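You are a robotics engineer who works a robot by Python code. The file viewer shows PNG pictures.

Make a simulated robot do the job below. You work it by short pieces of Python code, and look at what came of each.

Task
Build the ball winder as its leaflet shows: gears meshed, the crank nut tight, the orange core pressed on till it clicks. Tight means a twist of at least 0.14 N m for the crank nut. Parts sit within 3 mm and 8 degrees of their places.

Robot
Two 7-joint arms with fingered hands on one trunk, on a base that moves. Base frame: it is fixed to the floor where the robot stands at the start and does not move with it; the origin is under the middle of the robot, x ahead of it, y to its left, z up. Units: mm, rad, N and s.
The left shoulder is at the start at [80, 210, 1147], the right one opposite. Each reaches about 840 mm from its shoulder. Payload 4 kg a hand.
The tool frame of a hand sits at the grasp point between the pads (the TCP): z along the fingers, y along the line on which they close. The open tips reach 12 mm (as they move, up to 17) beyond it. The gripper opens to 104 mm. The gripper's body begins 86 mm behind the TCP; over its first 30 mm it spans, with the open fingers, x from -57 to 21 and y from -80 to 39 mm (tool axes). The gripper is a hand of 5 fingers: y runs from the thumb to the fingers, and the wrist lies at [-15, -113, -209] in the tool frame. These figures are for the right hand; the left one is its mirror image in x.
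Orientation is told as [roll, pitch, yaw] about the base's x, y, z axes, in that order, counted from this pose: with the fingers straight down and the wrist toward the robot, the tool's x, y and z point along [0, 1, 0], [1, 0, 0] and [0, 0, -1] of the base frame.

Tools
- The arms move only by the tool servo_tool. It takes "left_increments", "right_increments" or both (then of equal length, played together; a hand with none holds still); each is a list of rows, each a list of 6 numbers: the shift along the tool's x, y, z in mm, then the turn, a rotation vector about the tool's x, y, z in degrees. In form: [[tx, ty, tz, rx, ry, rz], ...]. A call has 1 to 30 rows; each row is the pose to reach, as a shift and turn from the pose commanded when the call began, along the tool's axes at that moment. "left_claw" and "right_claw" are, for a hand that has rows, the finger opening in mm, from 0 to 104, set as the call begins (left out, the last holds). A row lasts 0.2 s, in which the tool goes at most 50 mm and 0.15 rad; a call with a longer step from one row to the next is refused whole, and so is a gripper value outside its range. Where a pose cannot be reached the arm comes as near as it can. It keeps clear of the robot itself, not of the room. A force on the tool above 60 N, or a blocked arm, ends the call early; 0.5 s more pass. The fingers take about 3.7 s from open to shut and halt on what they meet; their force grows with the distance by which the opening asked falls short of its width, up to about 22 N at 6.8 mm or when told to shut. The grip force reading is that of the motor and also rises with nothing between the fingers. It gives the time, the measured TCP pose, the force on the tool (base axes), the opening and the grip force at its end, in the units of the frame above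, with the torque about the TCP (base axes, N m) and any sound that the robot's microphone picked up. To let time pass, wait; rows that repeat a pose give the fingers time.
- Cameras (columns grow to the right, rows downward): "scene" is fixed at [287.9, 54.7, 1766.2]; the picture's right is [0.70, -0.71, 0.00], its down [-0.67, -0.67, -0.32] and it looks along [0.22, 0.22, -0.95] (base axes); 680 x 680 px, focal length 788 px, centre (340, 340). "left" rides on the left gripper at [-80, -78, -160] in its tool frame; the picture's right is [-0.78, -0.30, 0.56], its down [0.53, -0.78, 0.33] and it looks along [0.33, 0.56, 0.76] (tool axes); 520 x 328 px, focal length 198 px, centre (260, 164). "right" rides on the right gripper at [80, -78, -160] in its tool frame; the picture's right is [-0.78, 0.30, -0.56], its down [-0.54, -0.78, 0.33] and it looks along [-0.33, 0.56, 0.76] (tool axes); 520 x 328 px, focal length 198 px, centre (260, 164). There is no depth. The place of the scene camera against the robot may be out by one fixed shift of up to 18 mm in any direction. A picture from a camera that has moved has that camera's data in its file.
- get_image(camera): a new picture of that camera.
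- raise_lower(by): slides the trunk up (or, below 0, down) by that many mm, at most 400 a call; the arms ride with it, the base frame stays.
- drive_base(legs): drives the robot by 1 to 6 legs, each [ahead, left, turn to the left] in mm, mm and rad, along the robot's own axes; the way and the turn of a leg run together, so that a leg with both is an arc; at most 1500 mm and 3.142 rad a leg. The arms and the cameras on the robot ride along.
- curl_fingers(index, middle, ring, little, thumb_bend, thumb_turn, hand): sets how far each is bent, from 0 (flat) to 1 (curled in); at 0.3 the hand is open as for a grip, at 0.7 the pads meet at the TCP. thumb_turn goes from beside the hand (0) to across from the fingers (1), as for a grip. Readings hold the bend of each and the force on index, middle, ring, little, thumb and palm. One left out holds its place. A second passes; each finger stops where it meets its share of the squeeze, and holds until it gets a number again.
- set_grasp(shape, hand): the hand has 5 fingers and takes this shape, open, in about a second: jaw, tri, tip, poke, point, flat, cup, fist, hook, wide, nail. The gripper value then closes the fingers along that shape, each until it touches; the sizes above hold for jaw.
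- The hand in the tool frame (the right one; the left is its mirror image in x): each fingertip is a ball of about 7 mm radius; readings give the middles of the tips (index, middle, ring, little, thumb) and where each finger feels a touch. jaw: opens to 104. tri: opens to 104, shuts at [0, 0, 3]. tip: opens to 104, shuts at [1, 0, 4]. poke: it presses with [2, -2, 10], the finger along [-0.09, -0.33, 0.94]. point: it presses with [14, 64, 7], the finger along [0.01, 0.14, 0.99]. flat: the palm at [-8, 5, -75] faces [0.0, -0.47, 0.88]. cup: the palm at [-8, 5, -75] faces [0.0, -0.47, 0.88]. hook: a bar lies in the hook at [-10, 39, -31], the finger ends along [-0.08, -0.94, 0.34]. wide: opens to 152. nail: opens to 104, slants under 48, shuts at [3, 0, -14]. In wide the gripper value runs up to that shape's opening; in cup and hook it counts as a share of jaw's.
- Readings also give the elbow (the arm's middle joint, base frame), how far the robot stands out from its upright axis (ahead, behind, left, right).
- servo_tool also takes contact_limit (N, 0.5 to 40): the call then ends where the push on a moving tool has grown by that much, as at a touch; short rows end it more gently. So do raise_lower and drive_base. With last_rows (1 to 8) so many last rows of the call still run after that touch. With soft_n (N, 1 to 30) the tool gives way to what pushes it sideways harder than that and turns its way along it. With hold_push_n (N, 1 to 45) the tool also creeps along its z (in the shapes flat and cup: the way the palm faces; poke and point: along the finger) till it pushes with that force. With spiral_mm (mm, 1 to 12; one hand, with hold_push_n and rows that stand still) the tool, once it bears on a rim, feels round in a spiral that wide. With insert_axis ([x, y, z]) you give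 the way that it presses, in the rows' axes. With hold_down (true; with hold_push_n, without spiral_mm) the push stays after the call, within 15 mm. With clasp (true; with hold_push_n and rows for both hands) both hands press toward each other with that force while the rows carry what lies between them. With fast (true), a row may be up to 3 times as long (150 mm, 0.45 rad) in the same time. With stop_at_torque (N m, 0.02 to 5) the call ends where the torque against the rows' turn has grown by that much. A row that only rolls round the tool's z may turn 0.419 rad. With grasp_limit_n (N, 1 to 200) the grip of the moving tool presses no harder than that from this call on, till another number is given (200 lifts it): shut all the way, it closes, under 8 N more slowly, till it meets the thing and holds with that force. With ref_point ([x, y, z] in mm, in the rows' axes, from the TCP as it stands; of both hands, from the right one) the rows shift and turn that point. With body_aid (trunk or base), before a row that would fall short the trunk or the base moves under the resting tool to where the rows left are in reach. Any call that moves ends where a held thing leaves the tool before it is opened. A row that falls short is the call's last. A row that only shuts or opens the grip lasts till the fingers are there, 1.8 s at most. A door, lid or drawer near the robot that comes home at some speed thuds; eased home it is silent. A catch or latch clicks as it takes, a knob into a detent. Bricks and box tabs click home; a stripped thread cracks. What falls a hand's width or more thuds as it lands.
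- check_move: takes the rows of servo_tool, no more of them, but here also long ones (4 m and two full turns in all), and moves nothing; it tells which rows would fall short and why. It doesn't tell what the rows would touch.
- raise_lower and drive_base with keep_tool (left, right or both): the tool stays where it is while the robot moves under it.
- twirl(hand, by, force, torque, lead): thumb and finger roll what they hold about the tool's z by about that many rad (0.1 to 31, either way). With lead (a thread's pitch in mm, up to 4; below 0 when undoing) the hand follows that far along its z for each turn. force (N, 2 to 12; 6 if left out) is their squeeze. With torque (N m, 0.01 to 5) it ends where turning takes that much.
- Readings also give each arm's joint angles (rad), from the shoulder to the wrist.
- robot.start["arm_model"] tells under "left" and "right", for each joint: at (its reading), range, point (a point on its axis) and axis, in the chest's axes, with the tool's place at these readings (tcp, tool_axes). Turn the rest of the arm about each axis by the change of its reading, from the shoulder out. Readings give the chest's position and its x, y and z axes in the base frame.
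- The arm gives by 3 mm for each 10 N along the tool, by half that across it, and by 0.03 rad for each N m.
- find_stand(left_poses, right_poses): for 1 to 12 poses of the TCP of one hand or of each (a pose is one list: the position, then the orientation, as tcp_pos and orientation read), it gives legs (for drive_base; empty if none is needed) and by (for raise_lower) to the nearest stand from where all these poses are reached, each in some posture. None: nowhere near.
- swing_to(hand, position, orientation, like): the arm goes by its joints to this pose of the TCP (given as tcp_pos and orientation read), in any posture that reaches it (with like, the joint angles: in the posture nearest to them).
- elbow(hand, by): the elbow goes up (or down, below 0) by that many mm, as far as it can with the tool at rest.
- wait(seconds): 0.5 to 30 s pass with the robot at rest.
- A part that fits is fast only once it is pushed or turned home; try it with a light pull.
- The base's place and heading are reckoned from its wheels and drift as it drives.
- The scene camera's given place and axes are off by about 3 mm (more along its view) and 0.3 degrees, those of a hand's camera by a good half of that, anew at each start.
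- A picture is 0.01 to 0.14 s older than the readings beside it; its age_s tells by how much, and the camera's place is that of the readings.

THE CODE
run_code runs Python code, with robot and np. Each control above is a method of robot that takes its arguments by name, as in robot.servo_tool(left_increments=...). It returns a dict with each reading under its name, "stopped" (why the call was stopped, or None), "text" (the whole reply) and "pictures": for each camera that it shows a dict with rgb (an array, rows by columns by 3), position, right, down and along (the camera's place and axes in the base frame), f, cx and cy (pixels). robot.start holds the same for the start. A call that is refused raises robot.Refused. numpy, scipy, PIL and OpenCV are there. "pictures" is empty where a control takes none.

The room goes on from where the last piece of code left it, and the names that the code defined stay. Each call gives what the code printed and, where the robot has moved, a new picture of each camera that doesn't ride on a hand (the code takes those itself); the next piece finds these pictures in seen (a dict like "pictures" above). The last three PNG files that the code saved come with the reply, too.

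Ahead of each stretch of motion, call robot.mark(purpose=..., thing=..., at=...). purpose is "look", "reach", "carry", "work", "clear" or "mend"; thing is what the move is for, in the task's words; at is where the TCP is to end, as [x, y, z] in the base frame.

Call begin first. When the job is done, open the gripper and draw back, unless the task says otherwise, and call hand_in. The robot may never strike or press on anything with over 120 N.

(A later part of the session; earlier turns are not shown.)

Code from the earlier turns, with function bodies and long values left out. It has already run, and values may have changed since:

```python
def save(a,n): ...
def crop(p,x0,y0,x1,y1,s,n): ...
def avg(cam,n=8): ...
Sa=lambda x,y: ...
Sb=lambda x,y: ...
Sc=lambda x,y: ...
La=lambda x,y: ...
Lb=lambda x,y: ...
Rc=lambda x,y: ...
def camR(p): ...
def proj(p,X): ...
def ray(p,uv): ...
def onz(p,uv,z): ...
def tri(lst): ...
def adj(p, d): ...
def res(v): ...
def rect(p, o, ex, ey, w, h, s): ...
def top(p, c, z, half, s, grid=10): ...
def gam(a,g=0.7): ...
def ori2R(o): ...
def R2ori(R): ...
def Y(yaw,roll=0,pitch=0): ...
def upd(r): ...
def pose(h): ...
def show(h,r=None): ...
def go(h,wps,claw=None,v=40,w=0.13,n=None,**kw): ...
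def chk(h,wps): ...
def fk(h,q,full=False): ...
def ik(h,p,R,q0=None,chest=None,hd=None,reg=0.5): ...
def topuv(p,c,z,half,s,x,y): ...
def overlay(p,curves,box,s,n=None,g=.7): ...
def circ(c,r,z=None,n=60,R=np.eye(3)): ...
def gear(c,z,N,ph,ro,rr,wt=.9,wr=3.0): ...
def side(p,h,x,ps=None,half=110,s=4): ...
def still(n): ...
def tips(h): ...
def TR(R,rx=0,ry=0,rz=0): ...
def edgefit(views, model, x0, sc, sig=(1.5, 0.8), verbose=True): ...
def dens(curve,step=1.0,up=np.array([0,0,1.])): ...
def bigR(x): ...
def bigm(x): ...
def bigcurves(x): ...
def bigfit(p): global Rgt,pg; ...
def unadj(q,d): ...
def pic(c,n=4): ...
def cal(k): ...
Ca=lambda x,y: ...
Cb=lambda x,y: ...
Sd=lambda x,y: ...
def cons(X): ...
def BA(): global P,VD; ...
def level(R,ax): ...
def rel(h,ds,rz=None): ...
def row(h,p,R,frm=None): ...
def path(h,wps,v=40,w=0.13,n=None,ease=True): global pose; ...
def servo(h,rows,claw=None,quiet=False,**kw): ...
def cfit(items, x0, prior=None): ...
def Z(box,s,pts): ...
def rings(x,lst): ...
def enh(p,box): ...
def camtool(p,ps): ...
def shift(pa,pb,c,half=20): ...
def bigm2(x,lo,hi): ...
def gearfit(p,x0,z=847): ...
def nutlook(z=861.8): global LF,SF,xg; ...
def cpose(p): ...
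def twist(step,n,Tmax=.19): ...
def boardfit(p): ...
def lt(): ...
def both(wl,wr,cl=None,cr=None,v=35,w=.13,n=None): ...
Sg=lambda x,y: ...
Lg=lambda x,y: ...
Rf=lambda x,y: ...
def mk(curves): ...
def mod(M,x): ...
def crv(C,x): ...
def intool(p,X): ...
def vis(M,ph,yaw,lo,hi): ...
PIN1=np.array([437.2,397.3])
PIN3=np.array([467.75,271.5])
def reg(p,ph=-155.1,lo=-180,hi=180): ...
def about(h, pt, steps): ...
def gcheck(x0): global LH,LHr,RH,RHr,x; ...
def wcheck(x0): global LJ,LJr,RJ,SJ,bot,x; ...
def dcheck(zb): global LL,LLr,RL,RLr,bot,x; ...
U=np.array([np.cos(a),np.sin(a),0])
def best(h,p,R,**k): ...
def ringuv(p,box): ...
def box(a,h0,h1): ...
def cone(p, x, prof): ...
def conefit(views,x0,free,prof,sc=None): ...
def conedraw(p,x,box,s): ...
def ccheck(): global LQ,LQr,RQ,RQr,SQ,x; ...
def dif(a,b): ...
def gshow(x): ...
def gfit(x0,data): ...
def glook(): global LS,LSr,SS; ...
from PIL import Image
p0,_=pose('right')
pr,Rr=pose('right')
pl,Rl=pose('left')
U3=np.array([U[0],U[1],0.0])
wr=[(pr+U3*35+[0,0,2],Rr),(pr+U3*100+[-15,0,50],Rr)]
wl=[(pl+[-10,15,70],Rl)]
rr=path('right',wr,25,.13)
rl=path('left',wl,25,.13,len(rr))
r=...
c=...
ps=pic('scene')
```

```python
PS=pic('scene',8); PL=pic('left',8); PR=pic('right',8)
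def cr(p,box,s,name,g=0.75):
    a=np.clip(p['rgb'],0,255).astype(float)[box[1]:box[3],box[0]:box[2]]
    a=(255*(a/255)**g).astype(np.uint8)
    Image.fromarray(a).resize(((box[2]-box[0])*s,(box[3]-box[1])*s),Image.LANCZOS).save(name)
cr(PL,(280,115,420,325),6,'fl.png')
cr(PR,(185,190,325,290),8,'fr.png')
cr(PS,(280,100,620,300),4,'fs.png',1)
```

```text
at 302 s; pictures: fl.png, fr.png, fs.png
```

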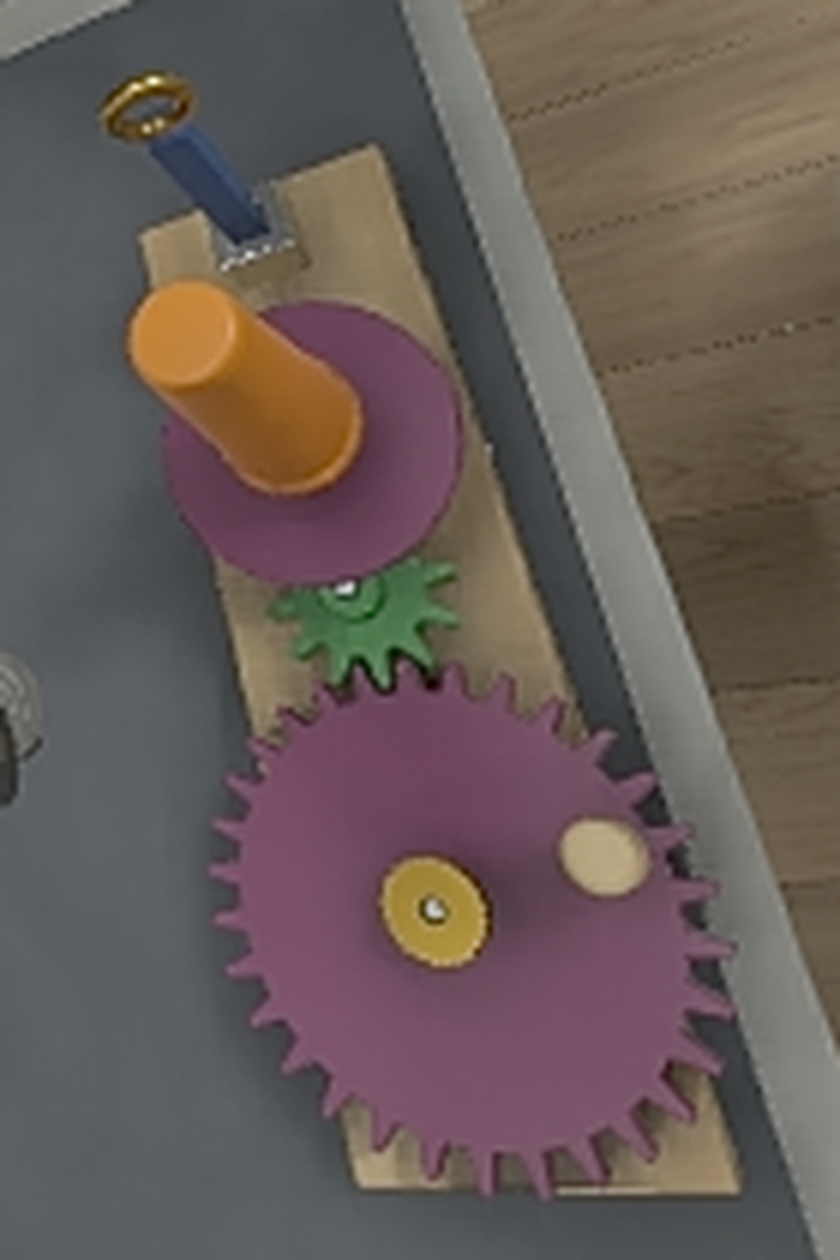

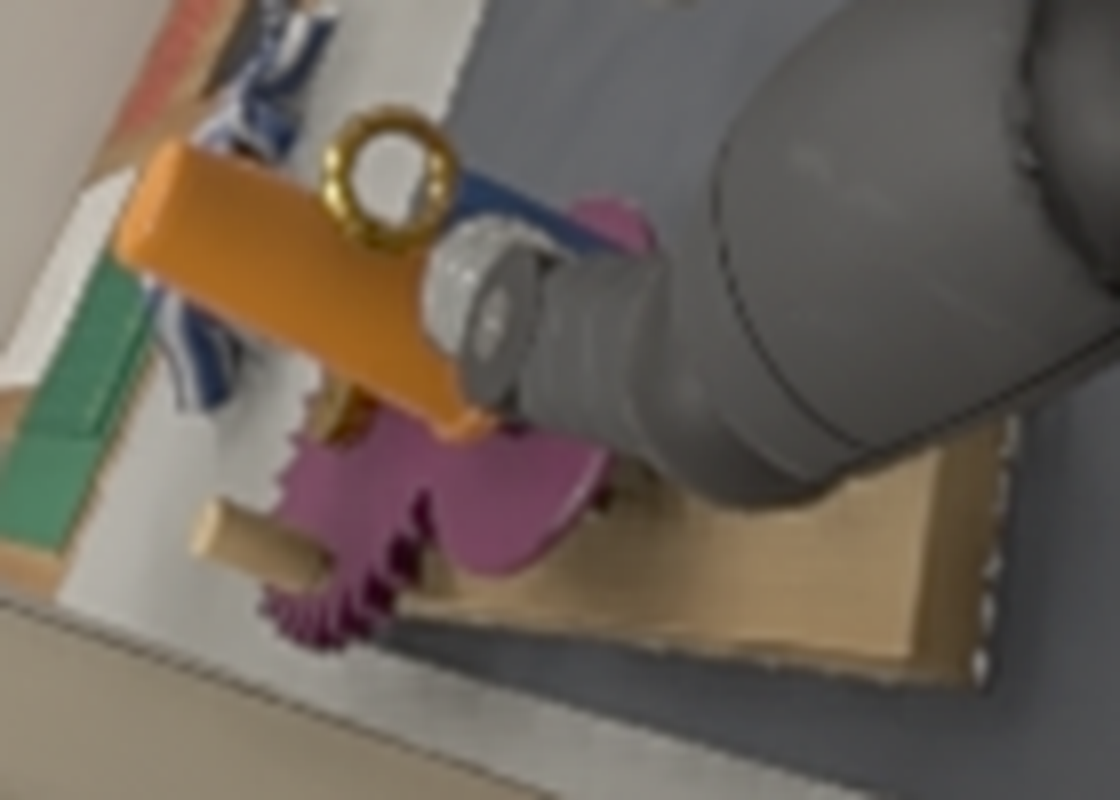

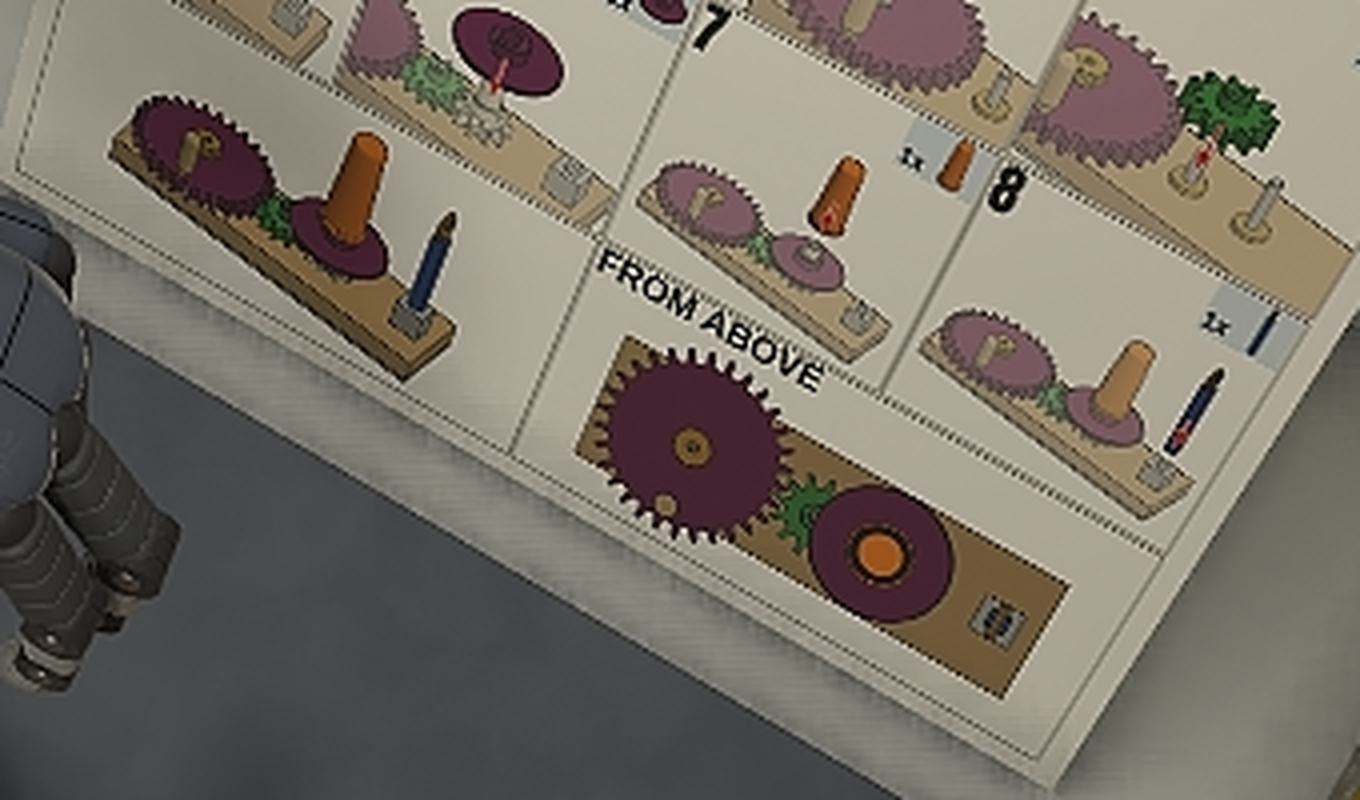

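```python
from scipy.optimize import least_squares
def tri3(obs,x0):
    f=lambda X: np.concatenate([(proj(p,np.array([X]))[0]-np.array(uv))*np.linalg.norm(X-np.array(p['position']))/p['f'] for p,uv in obs])
    s=least_squares(f,x0); return s.x.round(1), s.fun.round(1)
eye=tri3([(PL,(280+147/6,115+106/6)),(PR,(185+390/8,190+178/8)),(PS,(150+893/4,240+537/4))],[487,193,940])
sock=tri3([(PL,(280+251/6,115+224/6)),(PS,(150+882/4,240+622/4))],[487,193,856])
core=tri3([(PL,(280+185/6,115+335/6)),(PR,(185+148/8,190+200/8)),(PS,(150+638/4,240+366/4))],[468,271,963])
nut=tri3([(PL,(280+434/6,115+910/6)),(PR,(185+325/8,190+400/8)),(PS,(150+290/4,240+268/4))],[437,397,861])
print('eye',eye,'\nsocket',sock,'\ncore top',core,'\nnut',nut)
d=eye[0]-np.array([486.5,193.2,856]); print('guide tilt',np.degrees(np.arctan2(np.hypot(*d[:2]),d[2])))
def circ(c,z,r): 
    t=np.linspace(0,2*np.pi,73); return np.c_[c[0]+r*np.cos(t),c[1]+r*np.sin(t),np.full_like(t,z)]
overlay(PR,[circ(PIN3,963,14),circ(PIN3,876,21),circ(PIN3,868,44),circ(PIN1,861.5,12.5),circ(PIN1,846,62)],(185,190,325,290),8,'fr.png');
overlay(PL,[circ(PIN3,963,14),circ(PIN3,876,21),circ(PIN3,868,44),circ(PIN1,861.5,12.5),circ(PIN1,846,62)],(280,115,420,325),5,'fl.png');
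```

```text
eye (array([486.4, 194.8, 944.4]), array([ 0.3, -0.6,  0.5, -0.3, -0.6, -0.5])) 
socket (array([486.9, 193.9, 851.1]), array([-0.2,  0. , -0.1,  0.2])) 
core top (array([466.4, 272.3, 965.8]), array([ 0.1, -0.8,  0.6, -0.8, -1.2,  0.1])) 
nut (array([436. , 397.8, 864.1]), array([ 0.8, -0.9,  0.5, -1.1, -1.2, -0.4]))
guide tilt 1.038937271152543
at 302 s; pictures: fr.png, fl.png
```

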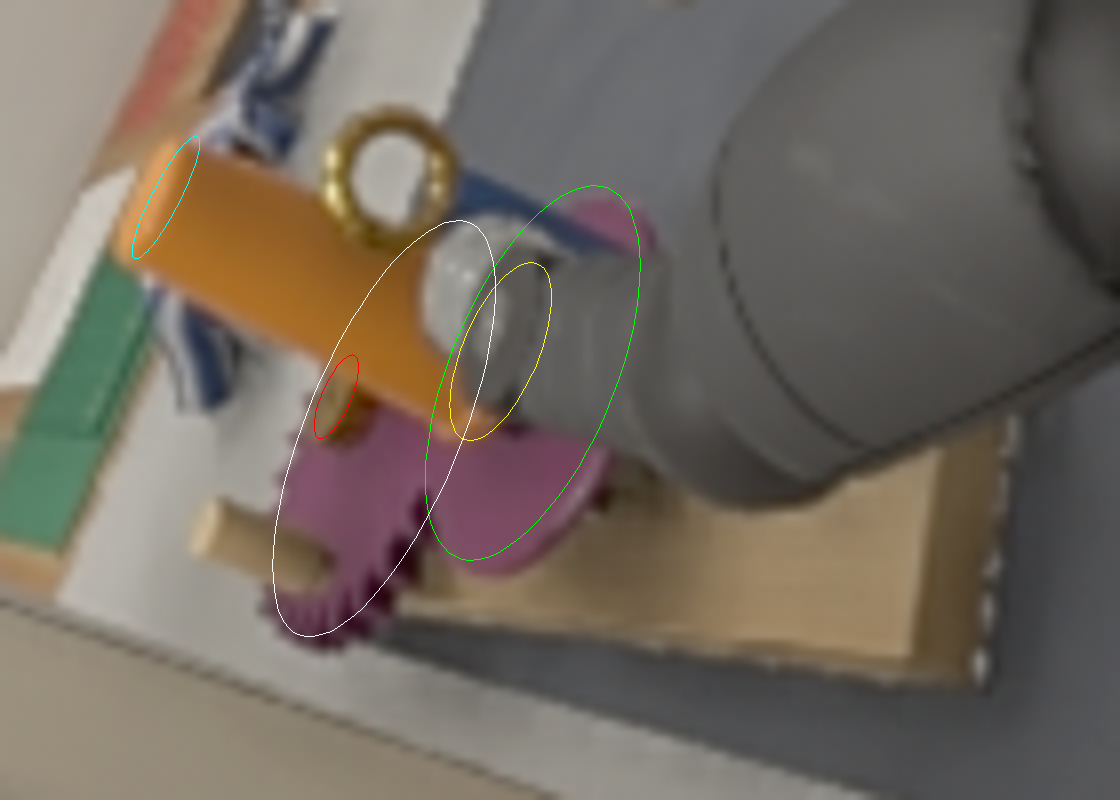

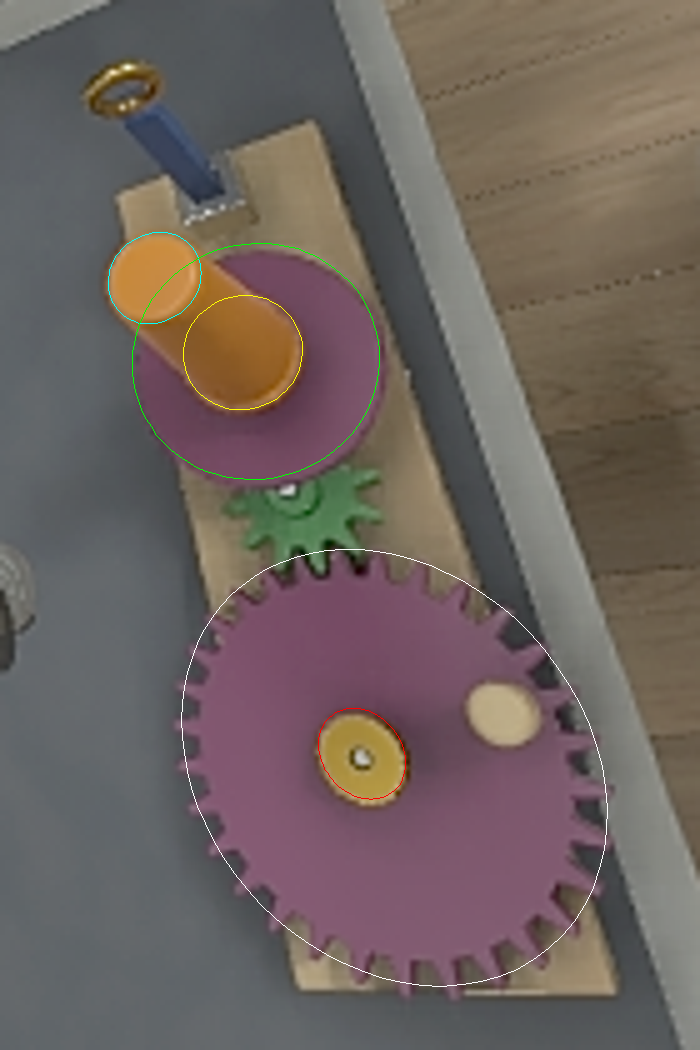

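Request:
hand_in()

```text
Handed in.
```

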